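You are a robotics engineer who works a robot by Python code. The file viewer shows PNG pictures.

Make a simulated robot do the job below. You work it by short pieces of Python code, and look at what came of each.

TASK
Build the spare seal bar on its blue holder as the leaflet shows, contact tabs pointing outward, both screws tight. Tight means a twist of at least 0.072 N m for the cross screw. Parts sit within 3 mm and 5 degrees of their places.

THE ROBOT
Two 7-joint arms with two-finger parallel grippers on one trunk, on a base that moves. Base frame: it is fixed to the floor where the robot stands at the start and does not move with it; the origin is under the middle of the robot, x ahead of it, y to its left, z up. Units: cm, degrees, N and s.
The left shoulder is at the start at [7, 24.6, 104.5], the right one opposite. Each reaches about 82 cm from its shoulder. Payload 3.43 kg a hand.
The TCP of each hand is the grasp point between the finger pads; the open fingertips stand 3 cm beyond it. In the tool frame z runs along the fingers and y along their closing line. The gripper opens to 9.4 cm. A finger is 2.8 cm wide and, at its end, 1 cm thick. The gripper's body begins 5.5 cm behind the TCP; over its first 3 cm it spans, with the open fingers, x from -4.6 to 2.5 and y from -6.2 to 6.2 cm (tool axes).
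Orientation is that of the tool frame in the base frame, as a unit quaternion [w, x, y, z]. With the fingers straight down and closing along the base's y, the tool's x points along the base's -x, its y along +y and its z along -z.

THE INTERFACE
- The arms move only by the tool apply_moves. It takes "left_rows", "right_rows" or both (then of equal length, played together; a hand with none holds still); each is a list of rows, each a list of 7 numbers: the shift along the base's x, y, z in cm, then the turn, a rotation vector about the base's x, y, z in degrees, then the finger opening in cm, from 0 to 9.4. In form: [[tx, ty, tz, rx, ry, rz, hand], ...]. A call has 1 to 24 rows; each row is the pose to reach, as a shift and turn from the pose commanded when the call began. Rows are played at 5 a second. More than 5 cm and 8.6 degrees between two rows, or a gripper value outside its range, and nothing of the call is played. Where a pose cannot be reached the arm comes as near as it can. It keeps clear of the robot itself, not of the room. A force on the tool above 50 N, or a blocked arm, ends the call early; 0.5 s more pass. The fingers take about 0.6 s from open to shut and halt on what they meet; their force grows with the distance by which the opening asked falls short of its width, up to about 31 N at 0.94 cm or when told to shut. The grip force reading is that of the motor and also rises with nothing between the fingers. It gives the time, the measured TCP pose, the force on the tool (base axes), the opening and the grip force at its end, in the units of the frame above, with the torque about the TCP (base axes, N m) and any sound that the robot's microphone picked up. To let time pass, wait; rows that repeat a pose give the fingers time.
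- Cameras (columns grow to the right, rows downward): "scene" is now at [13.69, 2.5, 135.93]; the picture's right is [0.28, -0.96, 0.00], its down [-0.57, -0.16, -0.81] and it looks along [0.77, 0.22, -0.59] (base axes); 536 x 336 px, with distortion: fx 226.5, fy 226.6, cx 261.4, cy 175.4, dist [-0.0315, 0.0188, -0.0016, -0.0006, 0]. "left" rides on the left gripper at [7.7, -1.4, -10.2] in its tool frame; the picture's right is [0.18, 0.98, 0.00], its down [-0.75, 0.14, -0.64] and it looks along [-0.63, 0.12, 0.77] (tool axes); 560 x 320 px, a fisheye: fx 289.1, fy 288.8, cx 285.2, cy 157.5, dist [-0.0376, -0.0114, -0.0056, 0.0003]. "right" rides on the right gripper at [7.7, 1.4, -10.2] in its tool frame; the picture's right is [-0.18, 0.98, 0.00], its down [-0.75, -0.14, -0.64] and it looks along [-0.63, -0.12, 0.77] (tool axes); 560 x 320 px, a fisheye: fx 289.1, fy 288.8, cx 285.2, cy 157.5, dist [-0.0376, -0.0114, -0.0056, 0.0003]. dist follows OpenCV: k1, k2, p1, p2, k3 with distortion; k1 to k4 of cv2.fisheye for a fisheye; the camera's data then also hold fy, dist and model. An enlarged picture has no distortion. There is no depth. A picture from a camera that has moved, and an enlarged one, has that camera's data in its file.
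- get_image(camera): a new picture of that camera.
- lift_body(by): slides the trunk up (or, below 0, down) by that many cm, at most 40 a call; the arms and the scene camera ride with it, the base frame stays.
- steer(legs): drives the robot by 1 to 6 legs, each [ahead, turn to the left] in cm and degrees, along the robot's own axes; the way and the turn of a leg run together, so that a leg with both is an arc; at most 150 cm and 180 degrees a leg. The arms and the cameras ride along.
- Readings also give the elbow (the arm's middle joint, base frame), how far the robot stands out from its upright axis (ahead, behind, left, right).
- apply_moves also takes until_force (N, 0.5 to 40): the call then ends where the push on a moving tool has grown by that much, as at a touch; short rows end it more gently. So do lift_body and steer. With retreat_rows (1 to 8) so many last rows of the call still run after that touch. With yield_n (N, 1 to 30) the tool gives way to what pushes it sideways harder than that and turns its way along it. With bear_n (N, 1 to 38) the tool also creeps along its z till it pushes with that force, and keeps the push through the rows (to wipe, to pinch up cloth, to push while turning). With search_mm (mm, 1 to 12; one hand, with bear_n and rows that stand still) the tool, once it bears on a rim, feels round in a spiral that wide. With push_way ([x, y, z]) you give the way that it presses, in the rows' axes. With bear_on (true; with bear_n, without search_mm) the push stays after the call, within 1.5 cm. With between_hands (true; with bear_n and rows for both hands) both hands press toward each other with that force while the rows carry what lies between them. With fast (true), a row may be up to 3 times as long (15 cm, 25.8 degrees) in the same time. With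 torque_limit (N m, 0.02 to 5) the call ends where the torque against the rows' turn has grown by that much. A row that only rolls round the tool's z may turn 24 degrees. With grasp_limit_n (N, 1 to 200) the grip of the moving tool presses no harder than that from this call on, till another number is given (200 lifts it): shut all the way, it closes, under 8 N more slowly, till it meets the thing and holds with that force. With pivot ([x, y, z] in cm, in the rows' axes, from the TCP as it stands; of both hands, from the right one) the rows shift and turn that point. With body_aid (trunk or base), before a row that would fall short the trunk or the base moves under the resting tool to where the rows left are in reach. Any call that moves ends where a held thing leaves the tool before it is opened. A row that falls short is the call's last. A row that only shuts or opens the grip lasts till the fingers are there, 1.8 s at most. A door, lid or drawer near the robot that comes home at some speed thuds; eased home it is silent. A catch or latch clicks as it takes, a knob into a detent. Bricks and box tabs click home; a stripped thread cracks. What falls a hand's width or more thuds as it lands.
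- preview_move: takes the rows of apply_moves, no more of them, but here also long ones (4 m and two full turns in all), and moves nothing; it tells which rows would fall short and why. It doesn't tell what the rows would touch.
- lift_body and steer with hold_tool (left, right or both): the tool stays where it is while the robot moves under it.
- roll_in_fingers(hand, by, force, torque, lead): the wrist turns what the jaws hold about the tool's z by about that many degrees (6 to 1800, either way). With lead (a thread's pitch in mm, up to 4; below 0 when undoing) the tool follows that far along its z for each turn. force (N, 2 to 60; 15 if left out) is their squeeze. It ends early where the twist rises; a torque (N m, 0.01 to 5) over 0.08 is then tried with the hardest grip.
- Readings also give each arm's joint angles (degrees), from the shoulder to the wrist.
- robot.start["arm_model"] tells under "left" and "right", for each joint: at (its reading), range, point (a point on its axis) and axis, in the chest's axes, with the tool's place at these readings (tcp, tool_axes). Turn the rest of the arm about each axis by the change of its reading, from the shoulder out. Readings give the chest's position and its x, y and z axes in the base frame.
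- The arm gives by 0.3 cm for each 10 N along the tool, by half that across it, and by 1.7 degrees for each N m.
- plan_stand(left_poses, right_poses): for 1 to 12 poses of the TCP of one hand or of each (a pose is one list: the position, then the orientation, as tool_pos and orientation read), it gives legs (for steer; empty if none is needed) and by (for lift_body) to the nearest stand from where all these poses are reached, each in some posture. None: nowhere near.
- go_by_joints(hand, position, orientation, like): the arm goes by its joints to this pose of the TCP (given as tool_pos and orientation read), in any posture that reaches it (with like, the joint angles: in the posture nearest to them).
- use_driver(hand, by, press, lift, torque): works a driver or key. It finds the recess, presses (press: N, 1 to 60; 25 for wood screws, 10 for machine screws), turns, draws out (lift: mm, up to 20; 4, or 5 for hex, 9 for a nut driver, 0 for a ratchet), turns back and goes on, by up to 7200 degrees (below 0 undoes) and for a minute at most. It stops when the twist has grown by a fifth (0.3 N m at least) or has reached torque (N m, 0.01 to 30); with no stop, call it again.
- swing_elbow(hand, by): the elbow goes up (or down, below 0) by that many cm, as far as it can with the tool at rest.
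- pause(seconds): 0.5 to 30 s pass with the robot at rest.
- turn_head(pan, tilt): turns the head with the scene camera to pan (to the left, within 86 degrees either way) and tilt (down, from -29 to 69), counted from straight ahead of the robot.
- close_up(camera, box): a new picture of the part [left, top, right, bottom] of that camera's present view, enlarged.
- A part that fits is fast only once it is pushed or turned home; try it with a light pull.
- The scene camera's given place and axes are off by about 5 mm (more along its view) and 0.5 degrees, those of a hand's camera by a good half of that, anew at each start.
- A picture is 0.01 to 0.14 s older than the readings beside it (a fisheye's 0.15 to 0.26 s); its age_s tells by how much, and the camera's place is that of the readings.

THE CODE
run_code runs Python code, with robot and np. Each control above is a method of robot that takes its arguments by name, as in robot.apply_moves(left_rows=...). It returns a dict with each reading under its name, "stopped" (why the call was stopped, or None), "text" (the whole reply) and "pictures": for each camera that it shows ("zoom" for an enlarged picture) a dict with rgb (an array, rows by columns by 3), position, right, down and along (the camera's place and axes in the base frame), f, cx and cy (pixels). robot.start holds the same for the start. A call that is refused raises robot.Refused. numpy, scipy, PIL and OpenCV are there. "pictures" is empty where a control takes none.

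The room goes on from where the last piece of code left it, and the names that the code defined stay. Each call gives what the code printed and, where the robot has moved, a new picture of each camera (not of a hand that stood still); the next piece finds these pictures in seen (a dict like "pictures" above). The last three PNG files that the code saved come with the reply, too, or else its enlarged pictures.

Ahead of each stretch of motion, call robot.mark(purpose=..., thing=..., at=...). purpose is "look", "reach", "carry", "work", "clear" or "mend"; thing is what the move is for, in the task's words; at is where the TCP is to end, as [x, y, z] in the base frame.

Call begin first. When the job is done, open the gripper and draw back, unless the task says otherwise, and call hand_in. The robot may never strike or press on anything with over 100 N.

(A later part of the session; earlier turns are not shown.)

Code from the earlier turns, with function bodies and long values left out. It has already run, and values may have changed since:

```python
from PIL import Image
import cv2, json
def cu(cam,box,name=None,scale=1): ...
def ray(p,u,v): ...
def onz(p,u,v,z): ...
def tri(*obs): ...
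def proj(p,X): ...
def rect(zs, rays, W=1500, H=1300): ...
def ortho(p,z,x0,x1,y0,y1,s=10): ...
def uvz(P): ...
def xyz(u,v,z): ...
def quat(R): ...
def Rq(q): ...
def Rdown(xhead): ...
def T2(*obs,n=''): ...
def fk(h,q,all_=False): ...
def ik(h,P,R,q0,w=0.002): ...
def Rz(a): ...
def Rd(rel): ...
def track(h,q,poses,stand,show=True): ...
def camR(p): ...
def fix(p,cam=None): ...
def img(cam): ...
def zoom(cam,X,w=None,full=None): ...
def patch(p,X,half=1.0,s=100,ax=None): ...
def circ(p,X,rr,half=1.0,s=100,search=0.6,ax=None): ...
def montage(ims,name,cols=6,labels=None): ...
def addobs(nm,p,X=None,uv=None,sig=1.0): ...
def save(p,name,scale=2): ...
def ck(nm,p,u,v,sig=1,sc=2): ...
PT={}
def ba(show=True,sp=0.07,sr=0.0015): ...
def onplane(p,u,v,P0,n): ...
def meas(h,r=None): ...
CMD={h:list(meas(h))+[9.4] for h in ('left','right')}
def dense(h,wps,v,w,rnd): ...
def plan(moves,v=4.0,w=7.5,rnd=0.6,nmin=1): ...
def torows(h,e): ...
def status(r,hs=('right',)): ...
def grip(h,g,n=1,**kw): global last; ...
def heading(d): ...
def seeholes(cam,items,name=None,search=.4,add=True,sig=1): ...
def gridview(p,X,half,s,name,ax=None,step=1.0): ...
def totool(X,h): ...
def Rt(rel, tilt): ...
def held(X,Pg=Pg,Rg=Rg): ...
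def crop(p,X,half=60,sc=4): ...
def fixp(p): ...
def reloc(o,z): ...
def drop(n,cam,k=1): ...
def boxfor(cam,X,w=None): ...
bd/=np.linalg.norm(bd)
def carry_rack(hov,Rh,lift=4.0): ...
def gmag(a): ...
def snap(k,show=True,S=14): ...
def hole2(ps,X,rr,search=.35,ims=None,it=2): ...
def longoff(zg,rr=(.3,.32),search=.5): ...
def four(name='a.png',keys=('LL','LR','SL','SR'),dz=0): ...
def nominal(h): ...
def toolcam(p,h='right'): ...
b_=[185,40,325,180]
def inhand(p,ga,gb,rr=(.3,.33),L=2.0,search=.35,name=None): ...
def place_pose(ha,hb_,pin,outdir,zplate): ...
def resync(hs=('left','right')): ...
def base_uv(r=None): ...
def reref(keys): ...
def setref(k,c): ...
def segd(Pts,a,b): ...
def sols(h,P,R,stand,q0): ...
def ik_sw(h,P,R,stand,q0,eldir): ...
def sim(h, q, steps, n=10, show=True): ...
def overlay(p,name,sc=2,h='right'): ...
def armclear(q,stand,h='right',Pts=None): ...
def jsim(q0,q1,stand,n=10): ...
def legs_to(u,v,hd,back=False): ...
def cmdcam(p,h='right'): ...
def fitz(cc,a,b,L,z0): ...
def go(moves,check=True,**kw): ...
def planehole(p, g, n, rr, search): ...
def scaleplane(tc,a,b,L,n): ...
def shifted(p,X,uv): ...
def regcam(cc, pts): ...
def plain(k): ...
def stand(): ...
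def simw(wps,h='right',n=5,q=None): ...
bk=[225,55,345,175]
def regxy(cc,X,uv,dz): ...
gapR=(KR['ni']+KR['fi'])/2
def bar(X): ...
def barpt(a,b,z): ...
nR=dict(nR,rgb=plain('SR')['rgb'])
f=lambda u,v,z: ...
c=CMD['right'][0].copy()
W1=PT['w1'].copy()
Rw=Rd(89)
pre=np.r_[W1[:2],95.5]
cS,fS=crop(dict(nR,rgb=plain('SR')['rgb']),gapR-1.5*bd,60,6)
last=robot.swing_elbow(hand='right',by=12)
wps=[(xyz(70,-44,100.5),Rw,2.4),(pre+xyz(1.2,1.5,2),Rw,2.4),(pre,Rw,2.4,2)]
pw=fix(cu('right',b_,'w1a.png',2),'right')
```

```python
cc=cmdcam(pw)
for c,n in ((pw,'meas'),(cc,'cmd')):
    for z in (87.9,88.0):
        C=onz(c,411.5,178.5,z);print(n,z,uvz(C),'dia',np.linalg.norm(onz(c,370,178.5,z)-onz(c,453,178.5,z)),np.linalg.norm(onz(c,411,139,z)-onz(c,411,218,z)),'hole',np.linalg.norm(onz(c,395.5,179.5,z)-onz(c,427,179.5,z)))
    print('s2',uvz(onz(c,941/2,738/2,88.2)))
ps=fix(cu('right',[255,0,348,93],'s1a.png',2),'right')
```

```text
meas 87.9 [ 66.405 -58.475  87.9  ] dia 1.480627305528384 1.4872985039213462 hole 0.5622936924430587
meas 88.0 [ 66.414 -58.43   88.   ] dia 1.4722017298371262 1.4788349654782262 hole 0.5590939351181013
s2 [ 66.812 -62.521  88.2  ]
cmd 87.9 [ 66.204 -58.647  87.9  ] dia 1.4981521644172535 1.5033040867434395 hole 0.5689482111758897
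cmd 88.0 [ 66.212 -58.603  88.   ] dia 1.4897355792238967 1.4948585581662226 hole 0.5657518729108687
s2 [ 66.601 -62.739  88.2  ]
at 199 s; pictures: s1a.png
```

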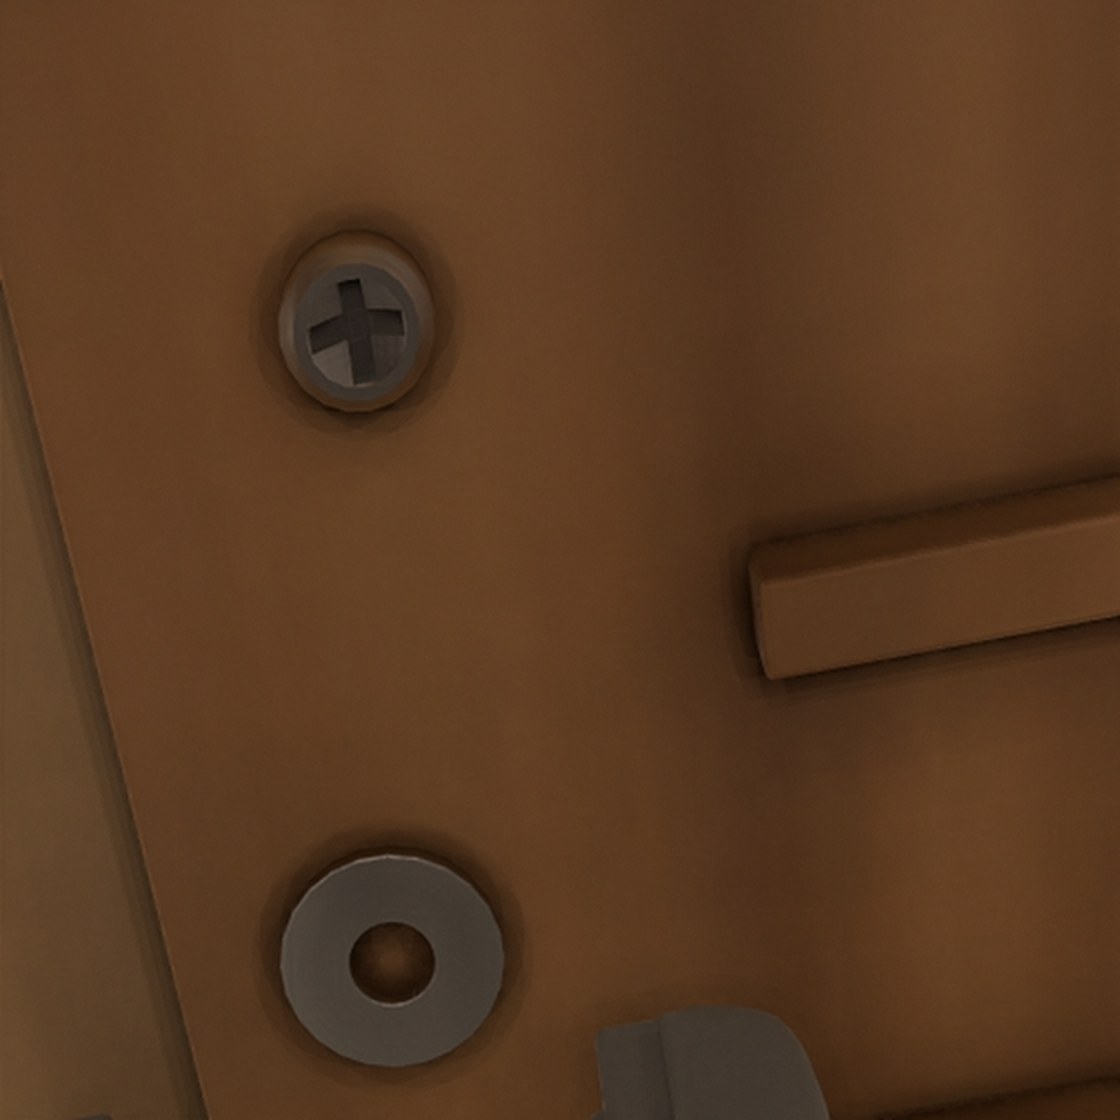

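```python
Wc=xyz(66.21,-58.62,0)
S1c=onz(cmdcam(ps),356/2,330/2,88.22);print('s1 cmd',uvz(S1c), 'dia',np.linalg.norm(onz(cmdcam(ps),279/2,325/2,88.0)-onz(cmdcam(ps),435/2,320/2,88.0)))
r=go({'right':[(Wc+[0,0,91.5],Rw,2.3,2.0)]})
p1=fix(cu('right',bk,'w1b.png',2),'right')
```

```text
s1 cmd [ 66.779 -54.736  88.22 ] dia 0.9048096110750223
t200.0 right uvz [ 66.13  -58.498  91.57 ] err [-0.08   0.122  0.07 ] rot [-0.209 -0.094  0.193] F [-0.3  0.5  0.2] gap 2.36 gf 0.1 q [152.  39. -38. 129. 117.  11. -58.] elb [ 59. -60. 143.] chz 125.37
right joints allow a turn about the tool's z of: [270.0, -120.0]
at 200 s; pictures: scene, right, w1b.png
```

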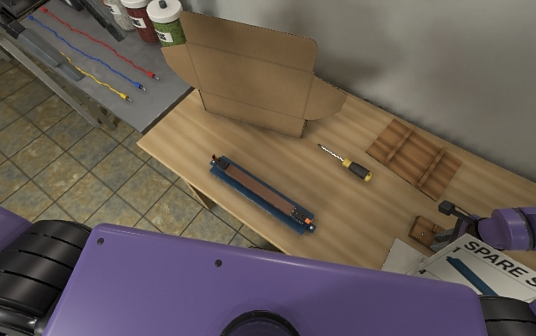

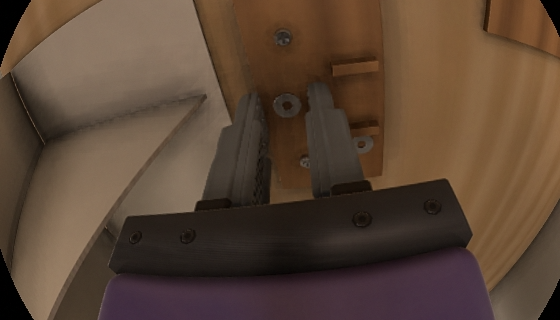

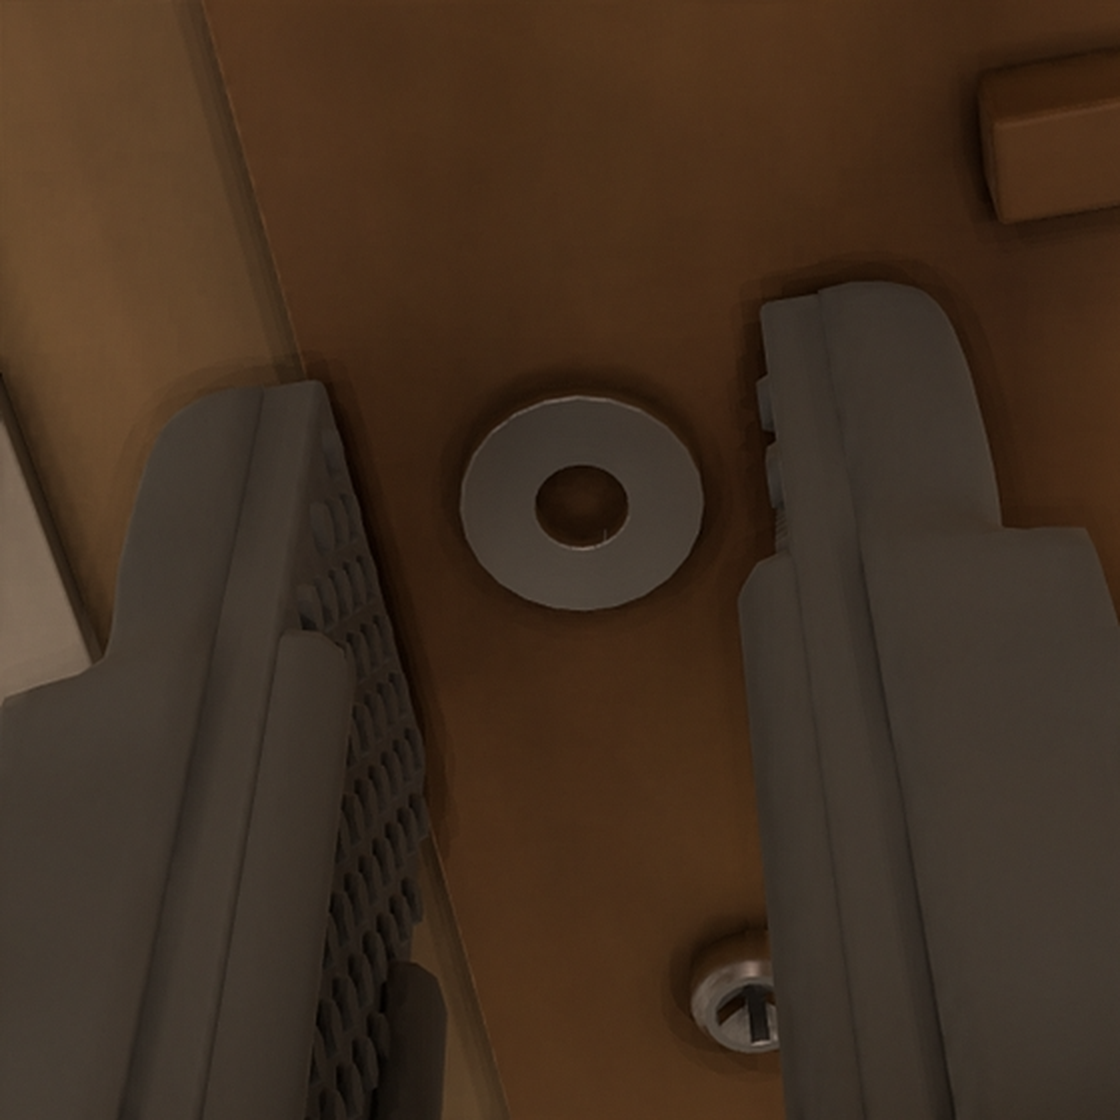

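```python
c1=cmdcam(p1)
W=T2((cc,823,357),(c1,582,503),n='w1')
z=fitz(c1,(460,505),(704,500),1.5,87.95);print(z,uvz(onz(c1,291,251.5,z)))
```

```text
w1 [88.367 -1.322 88.213] uvz [ 66.234 -58.51   88.213] [0.003, 0.003]
88.01049273552371 [ 66.214 -58.625  88.01 ]
at 200 s; pictures: none, as the robot has not moved
```

```python
r=go({'right':[(Wc+[0,0,90.55],Rw,2.3,0.16)]},until_force=3.0)
```

```text
t201.8 right uvz [ 66.374 -58.536  91.04 ] err [0.164 0.084 0.49 ] rot [-0.152  0.058  0.193] F [ 0.4  0.6 -0.2] gap 2.36 gf 0.3 q [150.  39. -37. 129. 116.  10. -57.] elb [ 59. -60. 143.] chz 125.37
STOPPED: stopped in row 6 (right hand): the force on the tool changed by as much as was asked; the commanded pose now lies on the row's line, as far along as the tool got
right joints allow a turn about the tool's z of: [270.0, -120.0] | stopped in row 6 (right hand): the force on the tool changed by as much as was asked; the commanded pose now lies on the row's line, as far along as the tool got
at 202 s; pictures: scene, right
```

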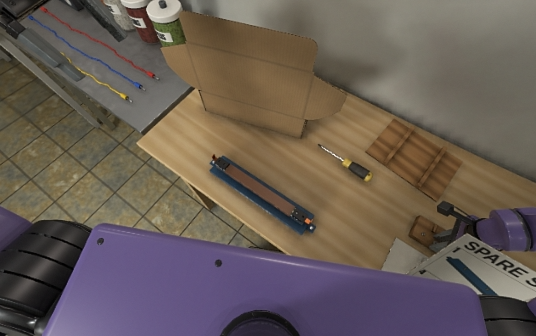

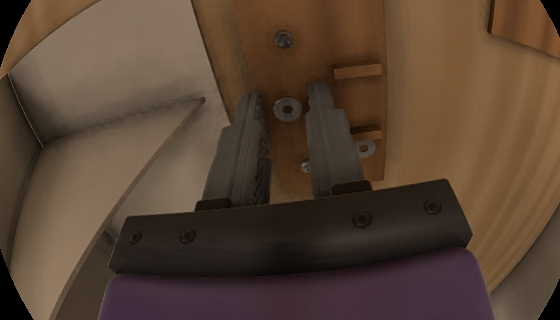

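```python
p2=fix(cu('right',bk,'w1c.png',2),'right')
def washer_tool(p,z0=2.9,xy=(0,0),D=1.5,show=None):
    t=toolcam(p)
    X,rr_,v=circ(t,np.array([xy[0],xy[1],z0]),(0.66,0.84),half=1.3,s=100,search=0.45,ax=(np.array([0,1.,0]),np.array([-1.,0,0])))
    o=t['position'];Xs=o+(X-o)*(D/2)/rr_
    if show: Image.fromarray(v).resize((780,780)).save(show)
    return X,rr_,Xs
print(washer_tool(p1,3.45),washer_tool(p2,2.9,show='wt.png'))
```

```text
(array([ 0.005, -0.005,  3.45 ]), np.float64(0.75), array([ 0.005, -0.005,  3.45 ])) (array([0.085, 0.035, 2.9  ]), np.float64(0.74), array([-0.018,  0.017,  3.077]))
at 202 s; pictures: w1c.png, wt.png
```

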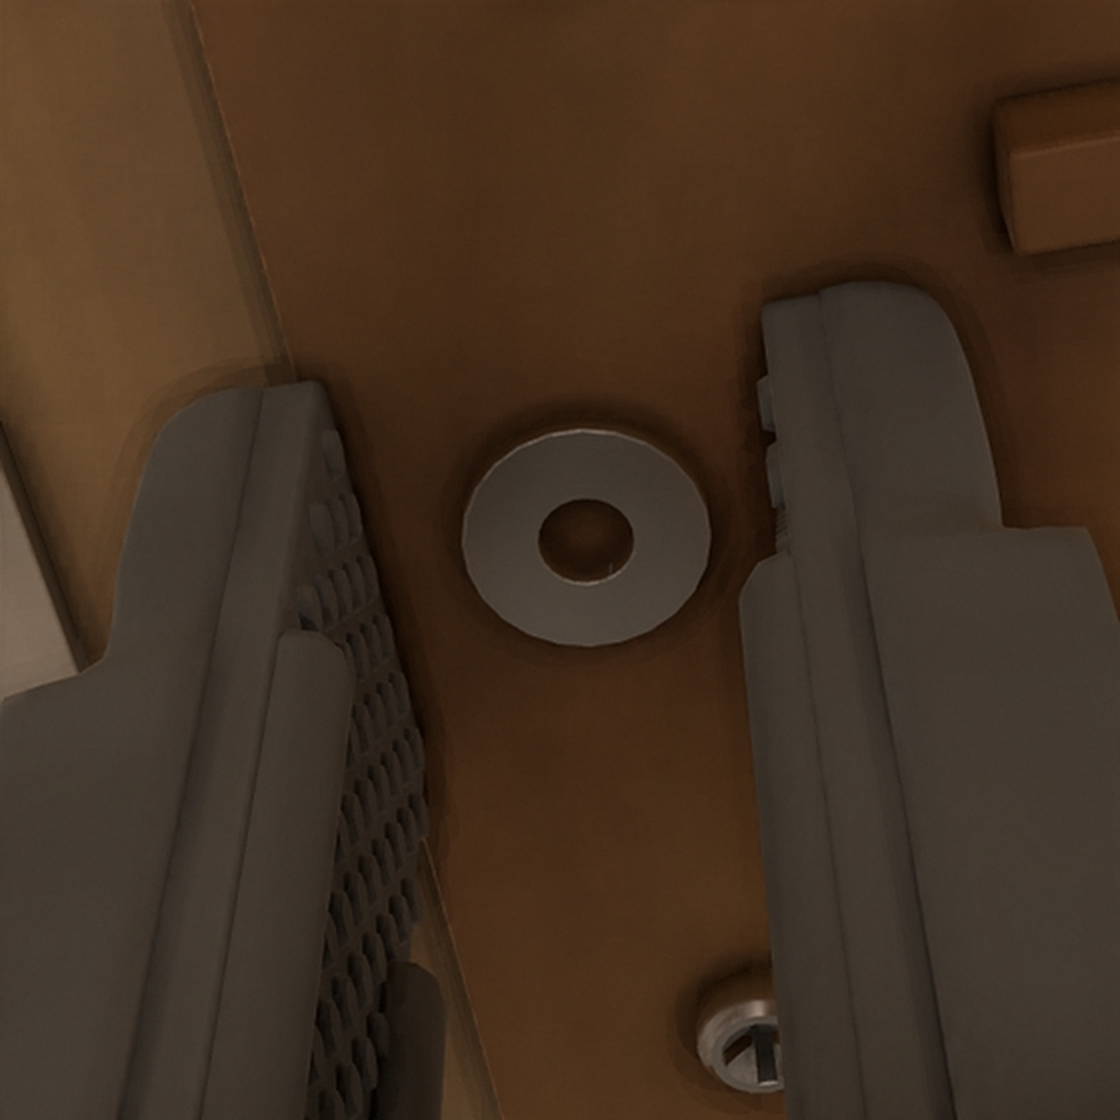

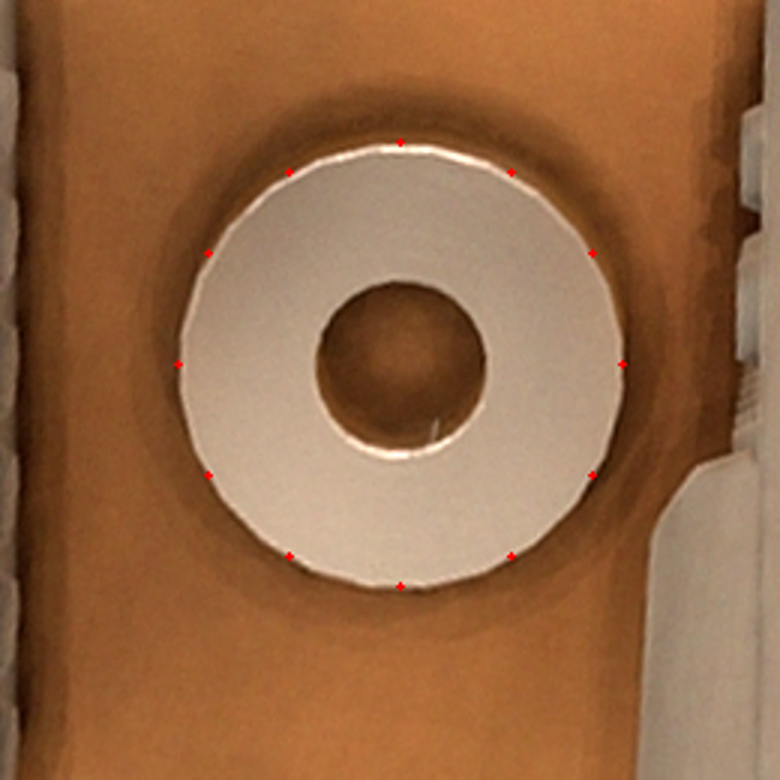

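```python
last=robot.apply_moves(right_rows=[[0,0,0,0,0,0,2.3]]*4+[[0,0,0,0,0,0,0]]*6,bear_n=2.0,grasp_limit_n=10)
CMD['right'][2]=0;status(last);CMD['right'][0]=meas('right')[0]
p3=fix(cu('right',bk,'w1d.png',2),'right');print(washer_tool(p3,2.9))
```

```text
t205.1 right uvz [ 66.416 -58.519  91.03 ] err [ 0.041  0.017 -0.01 ] rot [-0.047  0.105  0.193] F [ 0.4 -0.   3.3] gap 1.35 gf 9.2 q [150.  39. -37. 128. 116.  10. -57.] elb [ 59. -60. 143.] chz 125.38
right joints allow a turn about the tool's z of: [270.0, -120.0]
(array([-0.035, -0.035,  2.9  ]), np.float64(0.75), array([-0.035, -0.035,  2.9  ]))
at 205 s; pictures: scene, right, w1d.png
```

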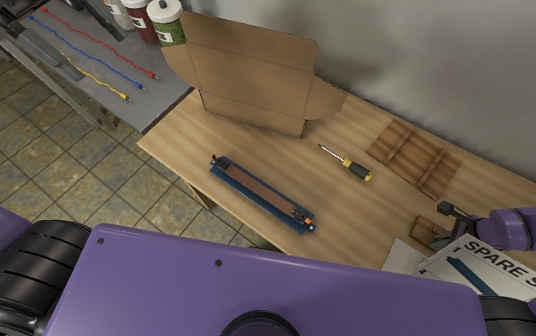

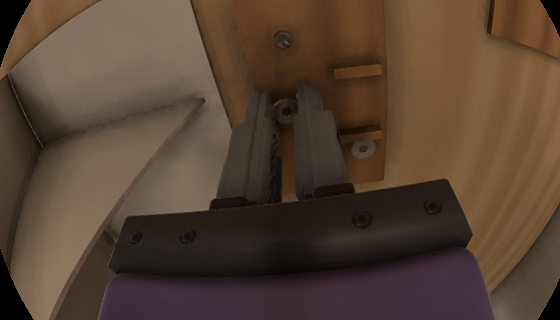

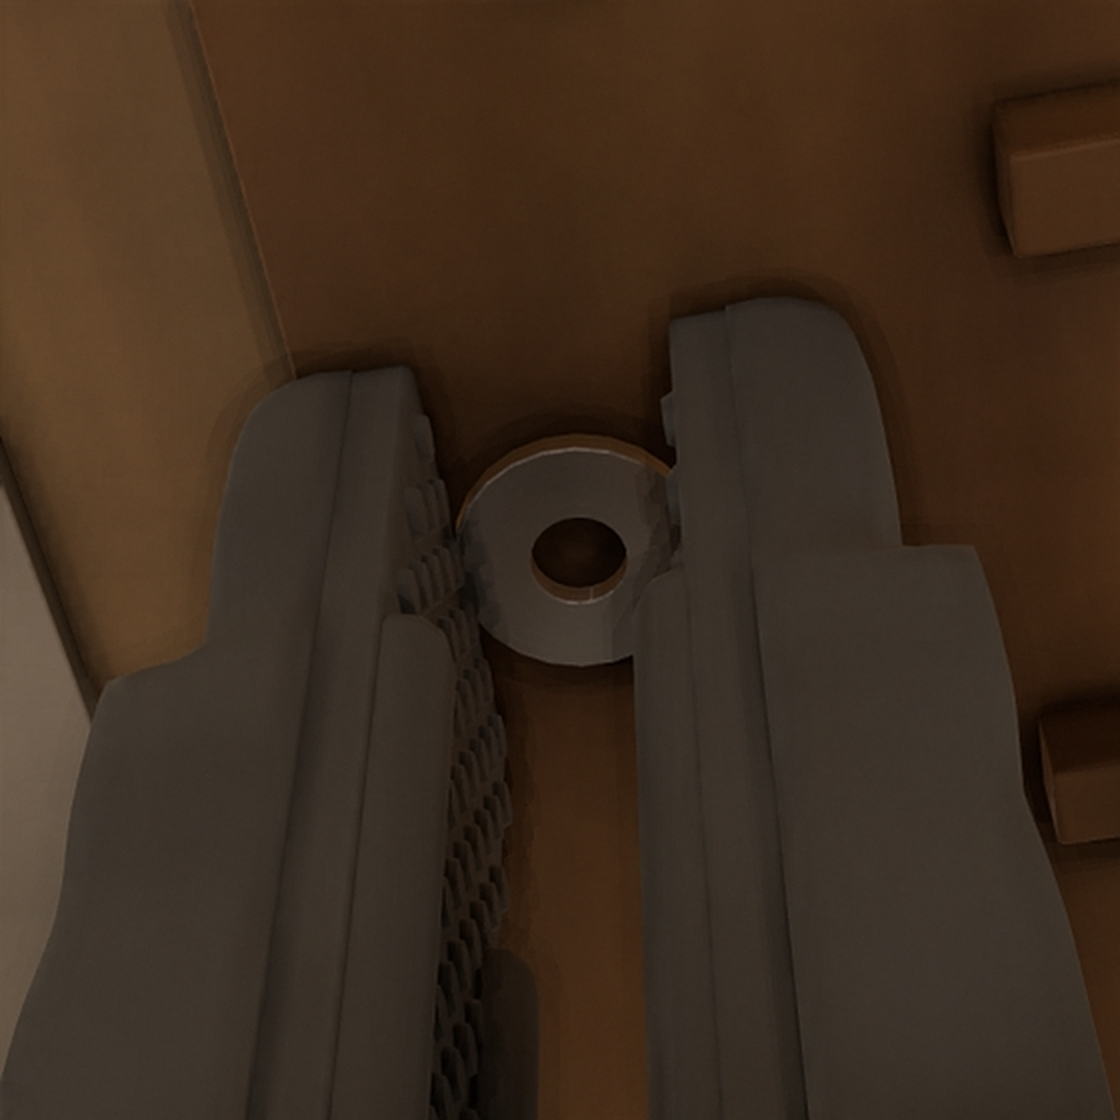

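```python
HR=barpt(0.03,-14.92,91.37);print(uvz(HR))
P0=CMD['right'][0].copy()
hov=HR+[0,0,3.0+1.5]
wps=[(P0+[0,0,3],Rw,0,1.5),(P0+xyz(1.2,1.5,6.5),Rw,0),(xyz(70,-44,100.5),Rw,0),(xyz(60,-29,100),Rw,0),(hov+xyz(0.6,-0.3,1.8),Rw,0),(hov,Rw,0,1.5)]
simw(wps)
go({'right':wps},preview=True)
```

```text
[ 50.847 -23.905  91.37 ]
[ 66. -59.  94.] [161.  38. -42. 132. 117.  17. -63.] err 0.00 clear [15.6 16.1  4.1  3.1] elbow [ 56. -61. 145.]
[ 68. -57.  98.] [168.  36. -41. 133. 120.  26. -68.] err 0.00 clear [15.6 16.5  4.8  3.4] elbow [ 54. -61. 147.]
[ 70. -44. 100.] [159.  27. -13. 132. 126.  32. -51.] err 0.00 clear [15.6 16.6  7.1  4.7] elbow [ 56. -55. 148.]
[ 60. -29. 100.] [152.   4.  18. 138. 138.  23. -20.] err 0.00 clear [15.6 16.6 10.4  7.3] elbow [ 55. -42. 150.]
[ 51. -24.  98.] [152. -13.  35. 139. 147.  14.  -2.] err 0.00 clear [15.6 16.6 17.9 15.7] elbow [ 50. -34. 149.]
[ 51. -24.  96.] [150. -18.  35. 138. 149.  10.   0.] err 0.00 clear [15.6 16.6 22.2 20.1] elbow [ 50. -32. 148.]
17 rows: every row is in reach
at 205 s; pictures: scene
```

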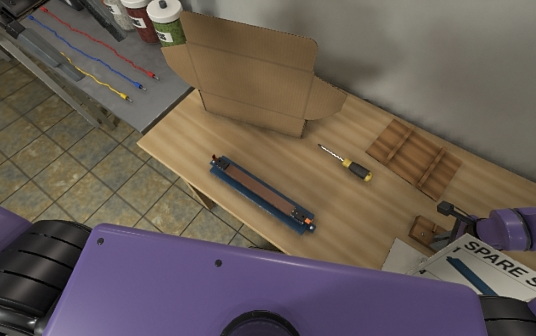

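```python
robot.mark(purpose='carry',thing='first washer',at=[float(x) for x in HR+[0,0,3.0]])
r=go({'right':wps})
p4=fix(cu('right',bk,'w1e.png',2),'right');print(washer_tool(p4,2.85))
```

```text
t209.0 right uvz [ 50.689 -23.9    95.72 ] err [-0.159  0.005 -0.15 ] rot [-0.047  0.105  0.193] F [-0.7 -0.6  1.5] gap 1.35 gf 9.6 q [147. -14.  35. 137. 129.  13.  16.] elb [ 51. -33. 148.] chz 125.39
right joints allow a turn about the tool's z of: [10.0, -200.0]
(array([ 0.025, -0.005,  2.85 ]), np.float64(0.78), array([0.32 , 0.048, 2.348]))
at 209 s; pictures: scene, right, w1e.png
```

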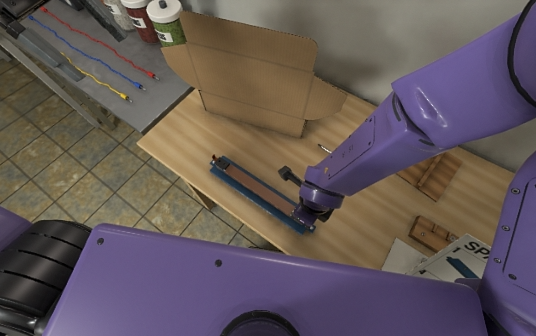

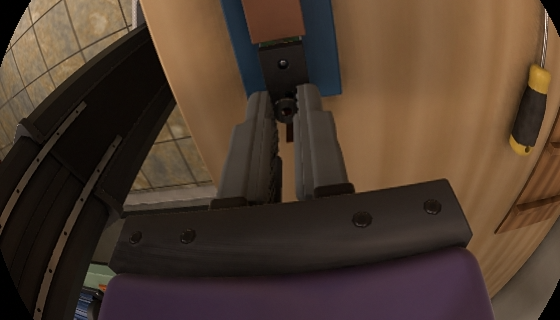

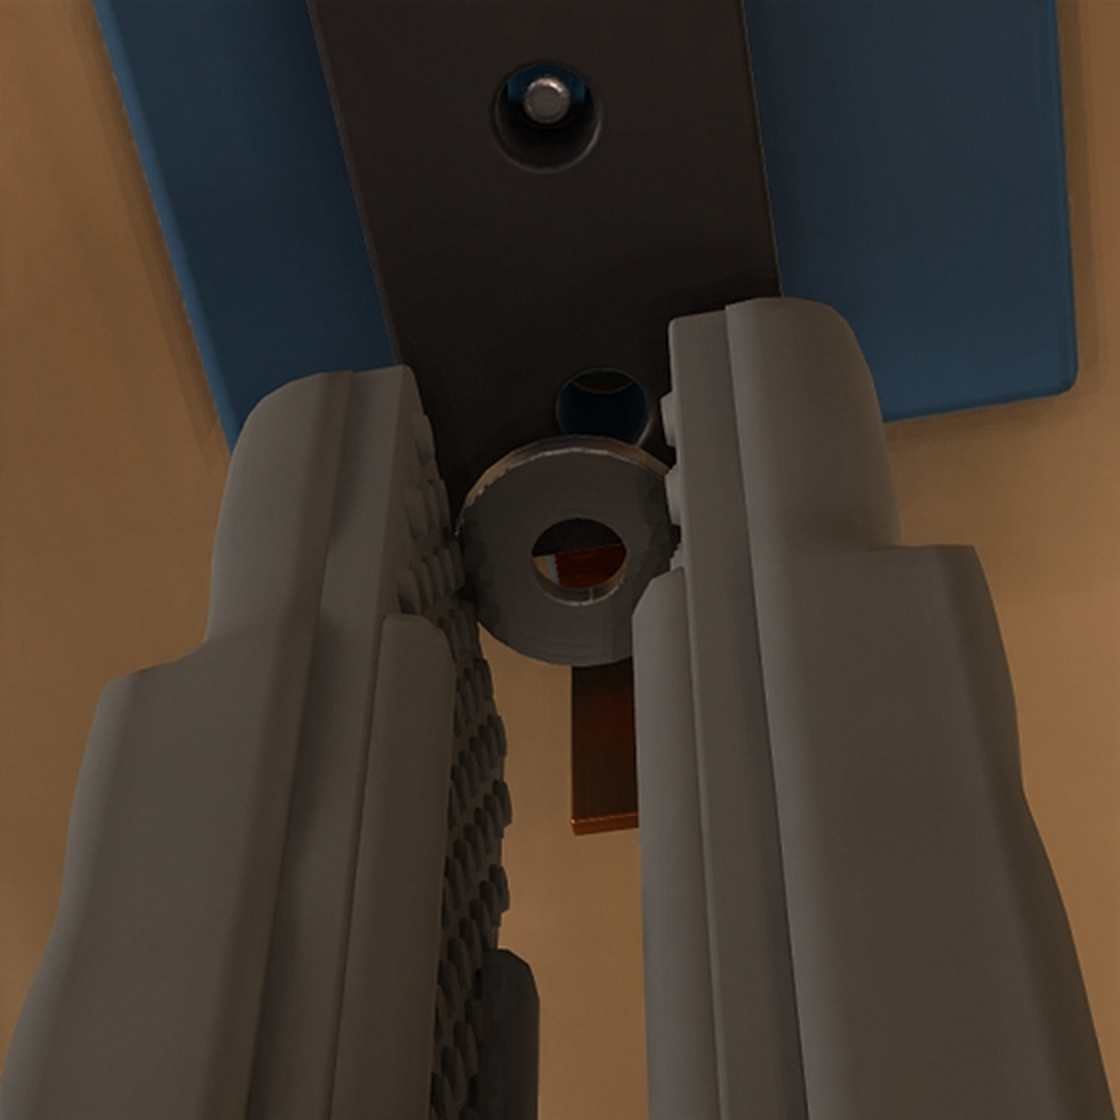

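```python
t=toolcam(p4);AX=(np.array([0,1.,0]),np.array([-1.,0,0]))
zt=fitz(t,(547,115),(605,412),2.0,4.7);print('zt',zt)
ims=[]
for z in (zt,):
    Hi,ri,v1=circ(t,onz(t,547/2,115/2,z),(0.3,0.42),half=0.8,search=0.15,ax=AX)
    Ho,ro,v2=circ(t,onz(t,605/2,412/2,z),(0.3,0.42),half=0.8,search=0.15,ax=AX)
    print(Hi,ri,Ho,ro,np.linalg.norm(Hi-Ho))
Wt,rw,v3=circ(t,onz(t,579/2,560/2,2.85),(0.25,0.31),half=0.8,search=0.15,ax=AX);print(Wt,rw)
Image.fromarray(np.hstack([v1,v2,v3])).resize((1440,480)).save('m.png')
pl=zoom('left',HR+[0,0,0.7]);Image.fromarray(crop(pl,HR+[0,0,0.7],110,4)[0]).save('l.png')
```

```text
zt 4.64566111475666
[1.982 0.117 4.646] 0.32 [-0.028  0.129  4.646] 0.3 2.0100377276466914
[-0.015 -0.023  2.85 ] 0.28
at 209 s; pictures: m.png, l.png
```

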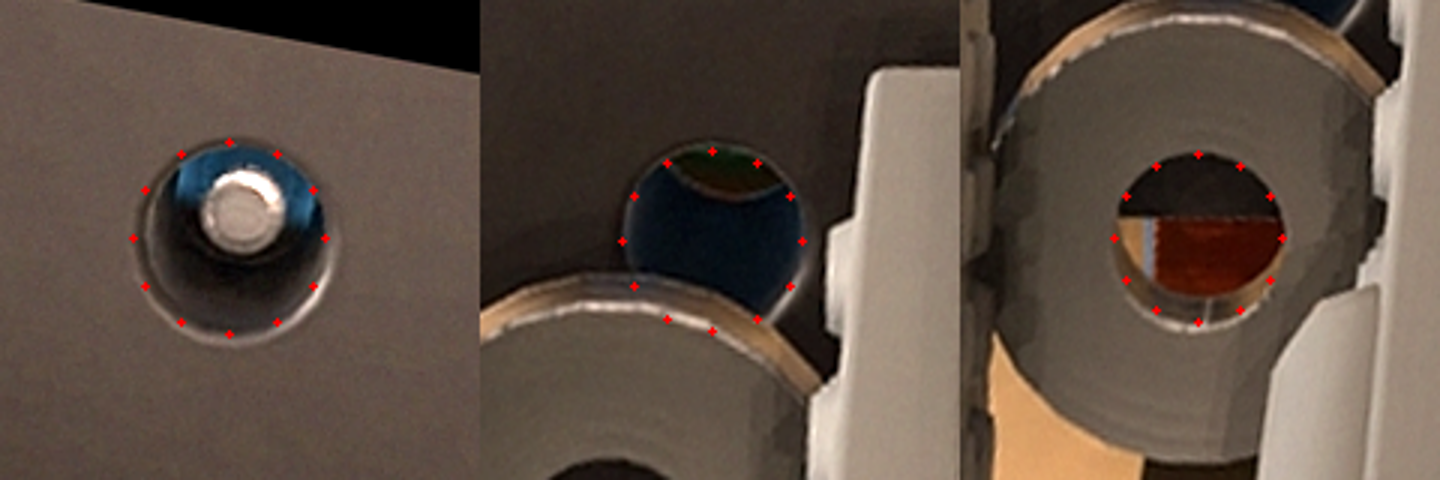

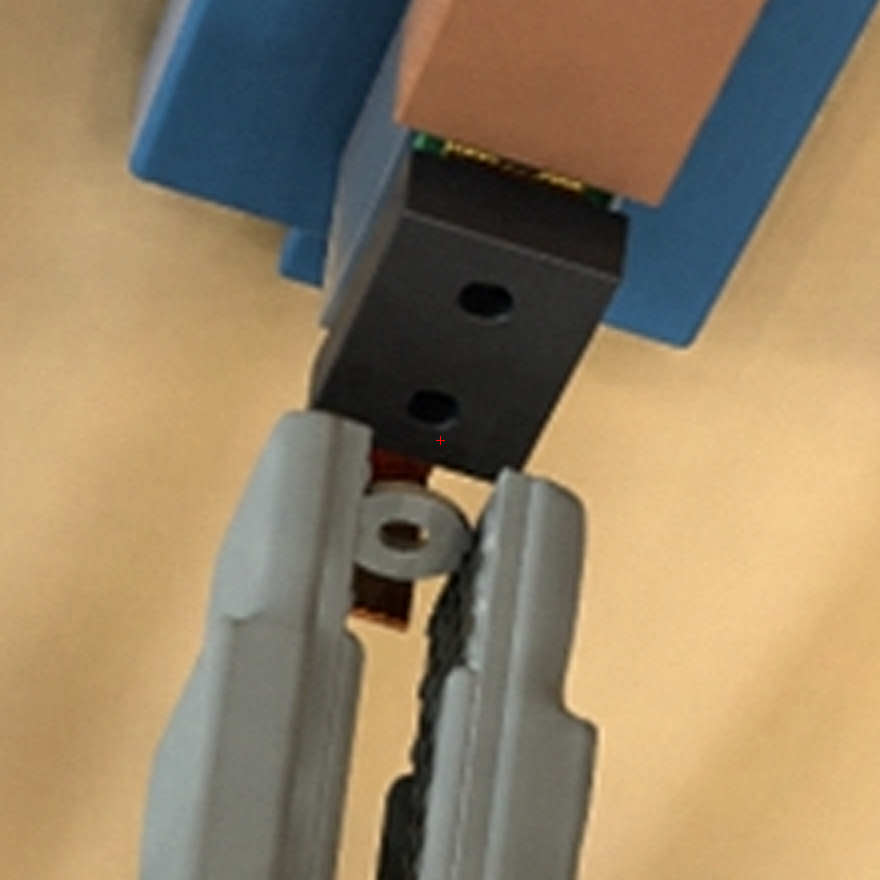

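```python
R_=CMD['right'][1]
P1=CMD['right'][0]+R_@np.array([-0.01,0.15,1.25])
r=go({'right':[(P1,Rw,0,0.7)]})
p5=fix(cu('right',bk,'w1f.png',2),'right')
pl2=zoom('left',HR+[0,0,0.3]);Image.fromarray(crop(pl2,HR+[0,0,0.3],110,4)[0]).save('l.png')
```

```text
t210.7 right uvz [ 50.805 -23.842  94.42 ] err [-0.192  0.076 -0.2  ] rot [-0.047  0.105  0.193] F [-0.3 -0.5 -0.2] gap 1.35 gf 9.4 q [137.  -6.  35. 136.  97.  23.  37.] elb [ 57. -35. 145.] chz 125.34
right joints allow a turn about the tool's z of: [100.0, -210.0]
at 211 s; pictures: scene, right, w1f.png, l.png
```

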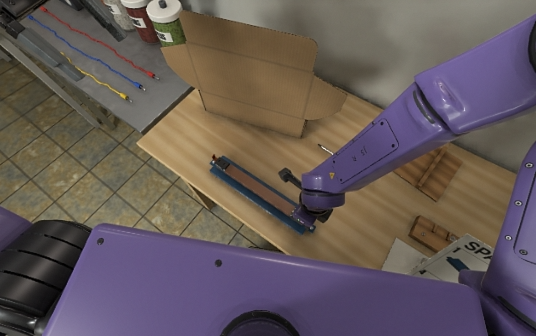

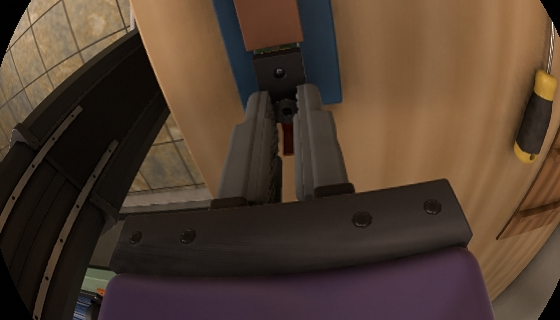

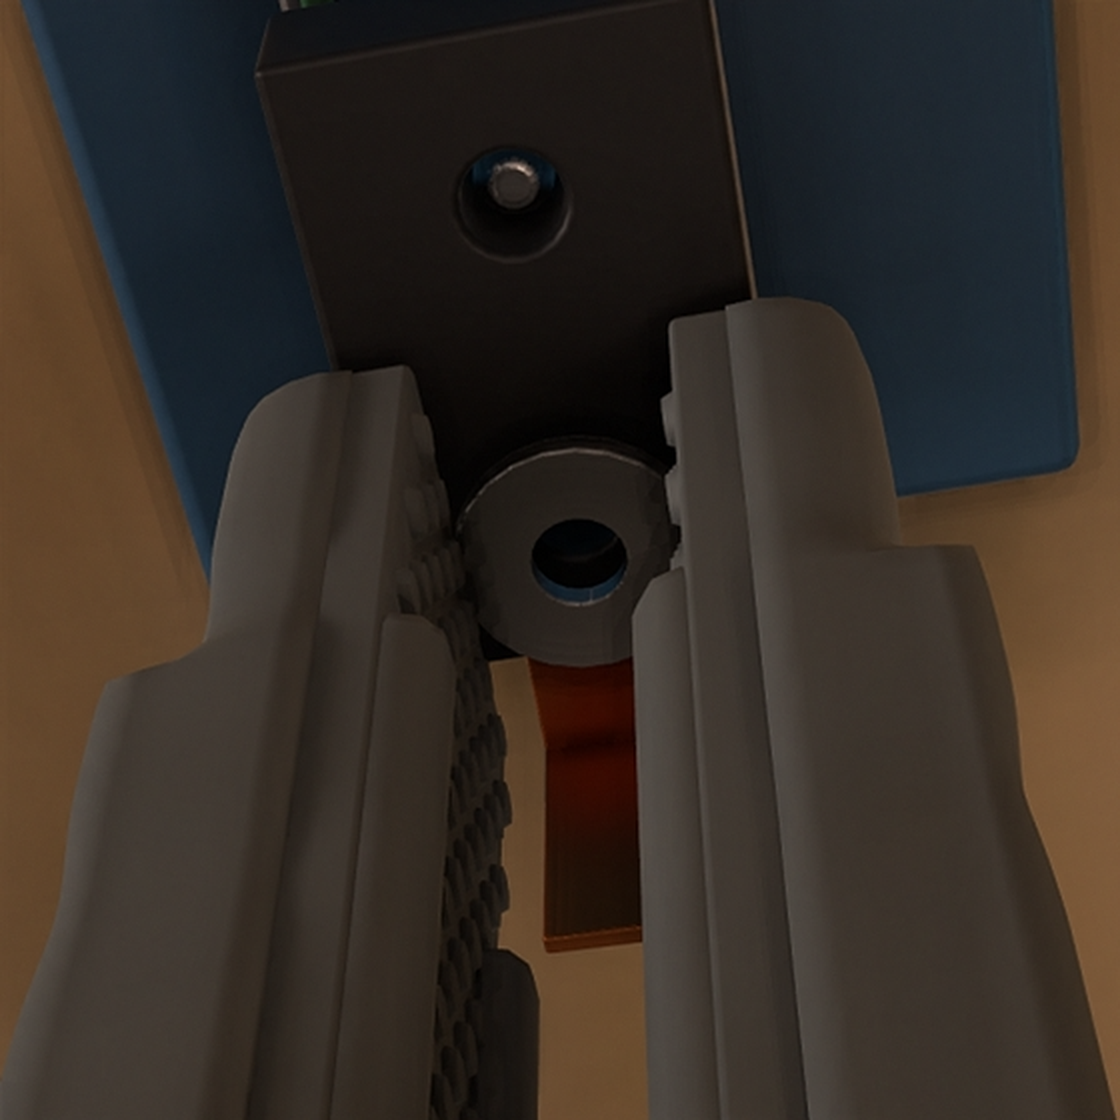

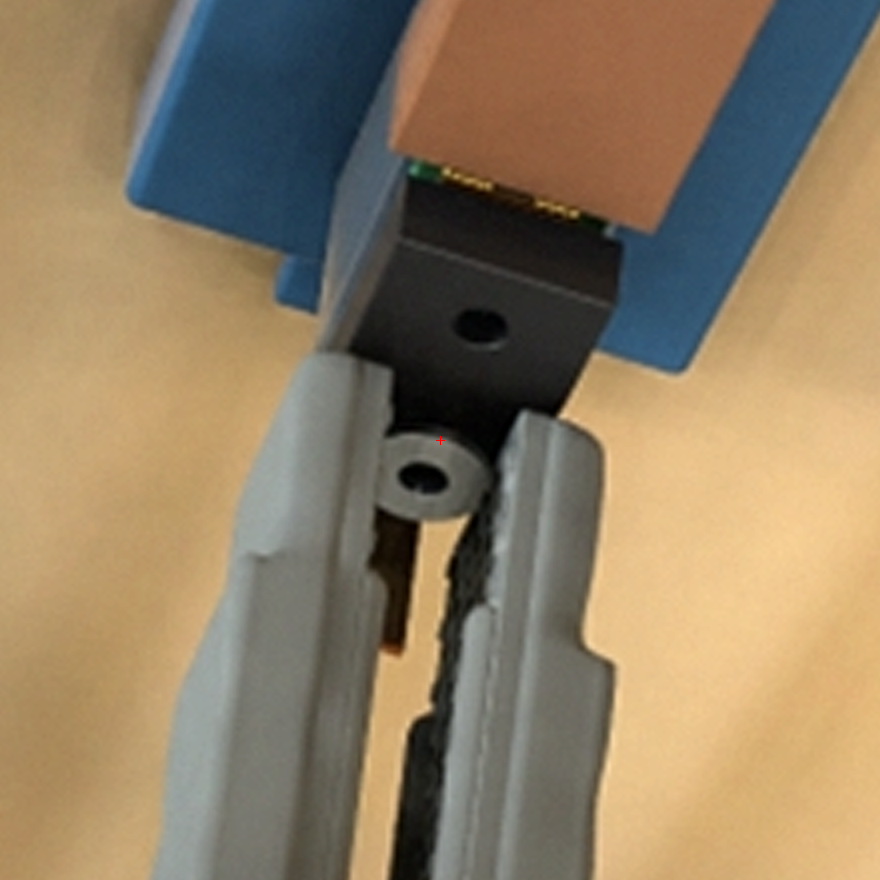

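```python
t=toolcam(p5)
for z in (3.3,3.4,3.5):
    Hi2,ri,v1=circ(t,onz(t,514/2,204/2,z),(0.3,0.36),half=0.8,search=0.15,ax=AX)
    A=onz(t,256/2,70/2,z);B=onz(t,752/2,290/2,z)
    print(z,Hi2,ri,'edges y',A[1],B[1],B[1]-A[1])
t4=toolcam(p4)
for z in (4.55,4.65,4.75):
    A=onz(t4,312/2,10/2,z);B=onz(t4,780/2,290/2,z);print(z,B[1]-A[1],onz(t4,547/2,117/2,z))
im,P=patch(t,np.array([1.0,0,3.4]),2.5,160,AX);im=np.clip(im*3.0,0,255).astype(np.uint8)
for x in (0,2):
    cv2.circle(im,(400,int(400-(x-1.0-0.02)*160)),int(.31*160),(255,0,0),1)
Image.fromarray(im).save('m.png')
```

```text
3.3 [ 1.977 -0.038  3.3  ] 0.3 edges y -1.233496907750745 1.2235789557384857 2.457075863489231
3.4 [ 1.935 -0.048  3.4  ] 0.3 edges y -1.2528561441044537 1.2224202813365488 2.4752764254410025
3.5 [ 1.893 -0.038  3.5  ] 0.3 edges y -1.2722153804581628 1.2212616069346116 2.4934769873927745
4.55 2.4454397544560553 [2.002 0.158 4.55 ]
4.65 2.4620190070286387 [1.963 0.149 4.65 ]
4.75 2.478598259601222 [1.925 0.141 4.75 ]
at 211 s; pictures: m.png
```

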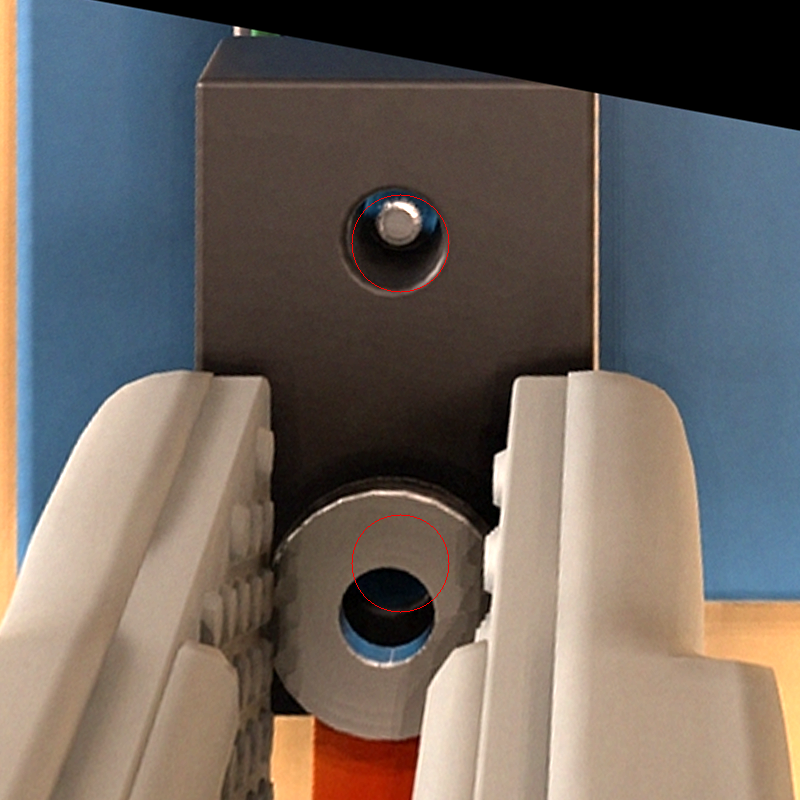

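```python
P2=CMD['right'][0]+[0,0,-0.38]
r=go({'right':[(P2,Rw,0,0.13)]})
p6=fix(cu('right',bk,'w1g.png',2),'right');t=toolcam(p6)
im,P=patch(t,np.array([1.0,0,3.0]),2.5,160,AX);im=np.clip(im*3.0,0,255).astype(np.uint8)
for x in (0,2):
    cv2.circle(im,(400,int(400-(x-1.0)*160)),int(.31*160),(255,0,0),1)
Image.fromarray(im).save('m.png')
pl2=zoom('left',HR+[0,0,0.3]);Image.fromarray(crop(pl2,HR+[0,0,0.3],110,4)[0]).save('l.png')
```

```text
t211.8 right uvz [ 50.86  -23.915  94.39 ] err [-0.137  0.002  0.15 ] rot [-0.047  0.105  0.193] F [-0.2  0.3  7.7] gap 1.35 gf 9.2 q [137.  -6.  35. 136.  96.  22.  38.] elb [ 57. -34. 144.] chz 125.36
right joints allow a turn about the tool's z of: [100.0, -210.0]
at 212 s; pictures: scene, w1g.png, m.png, l.png
```

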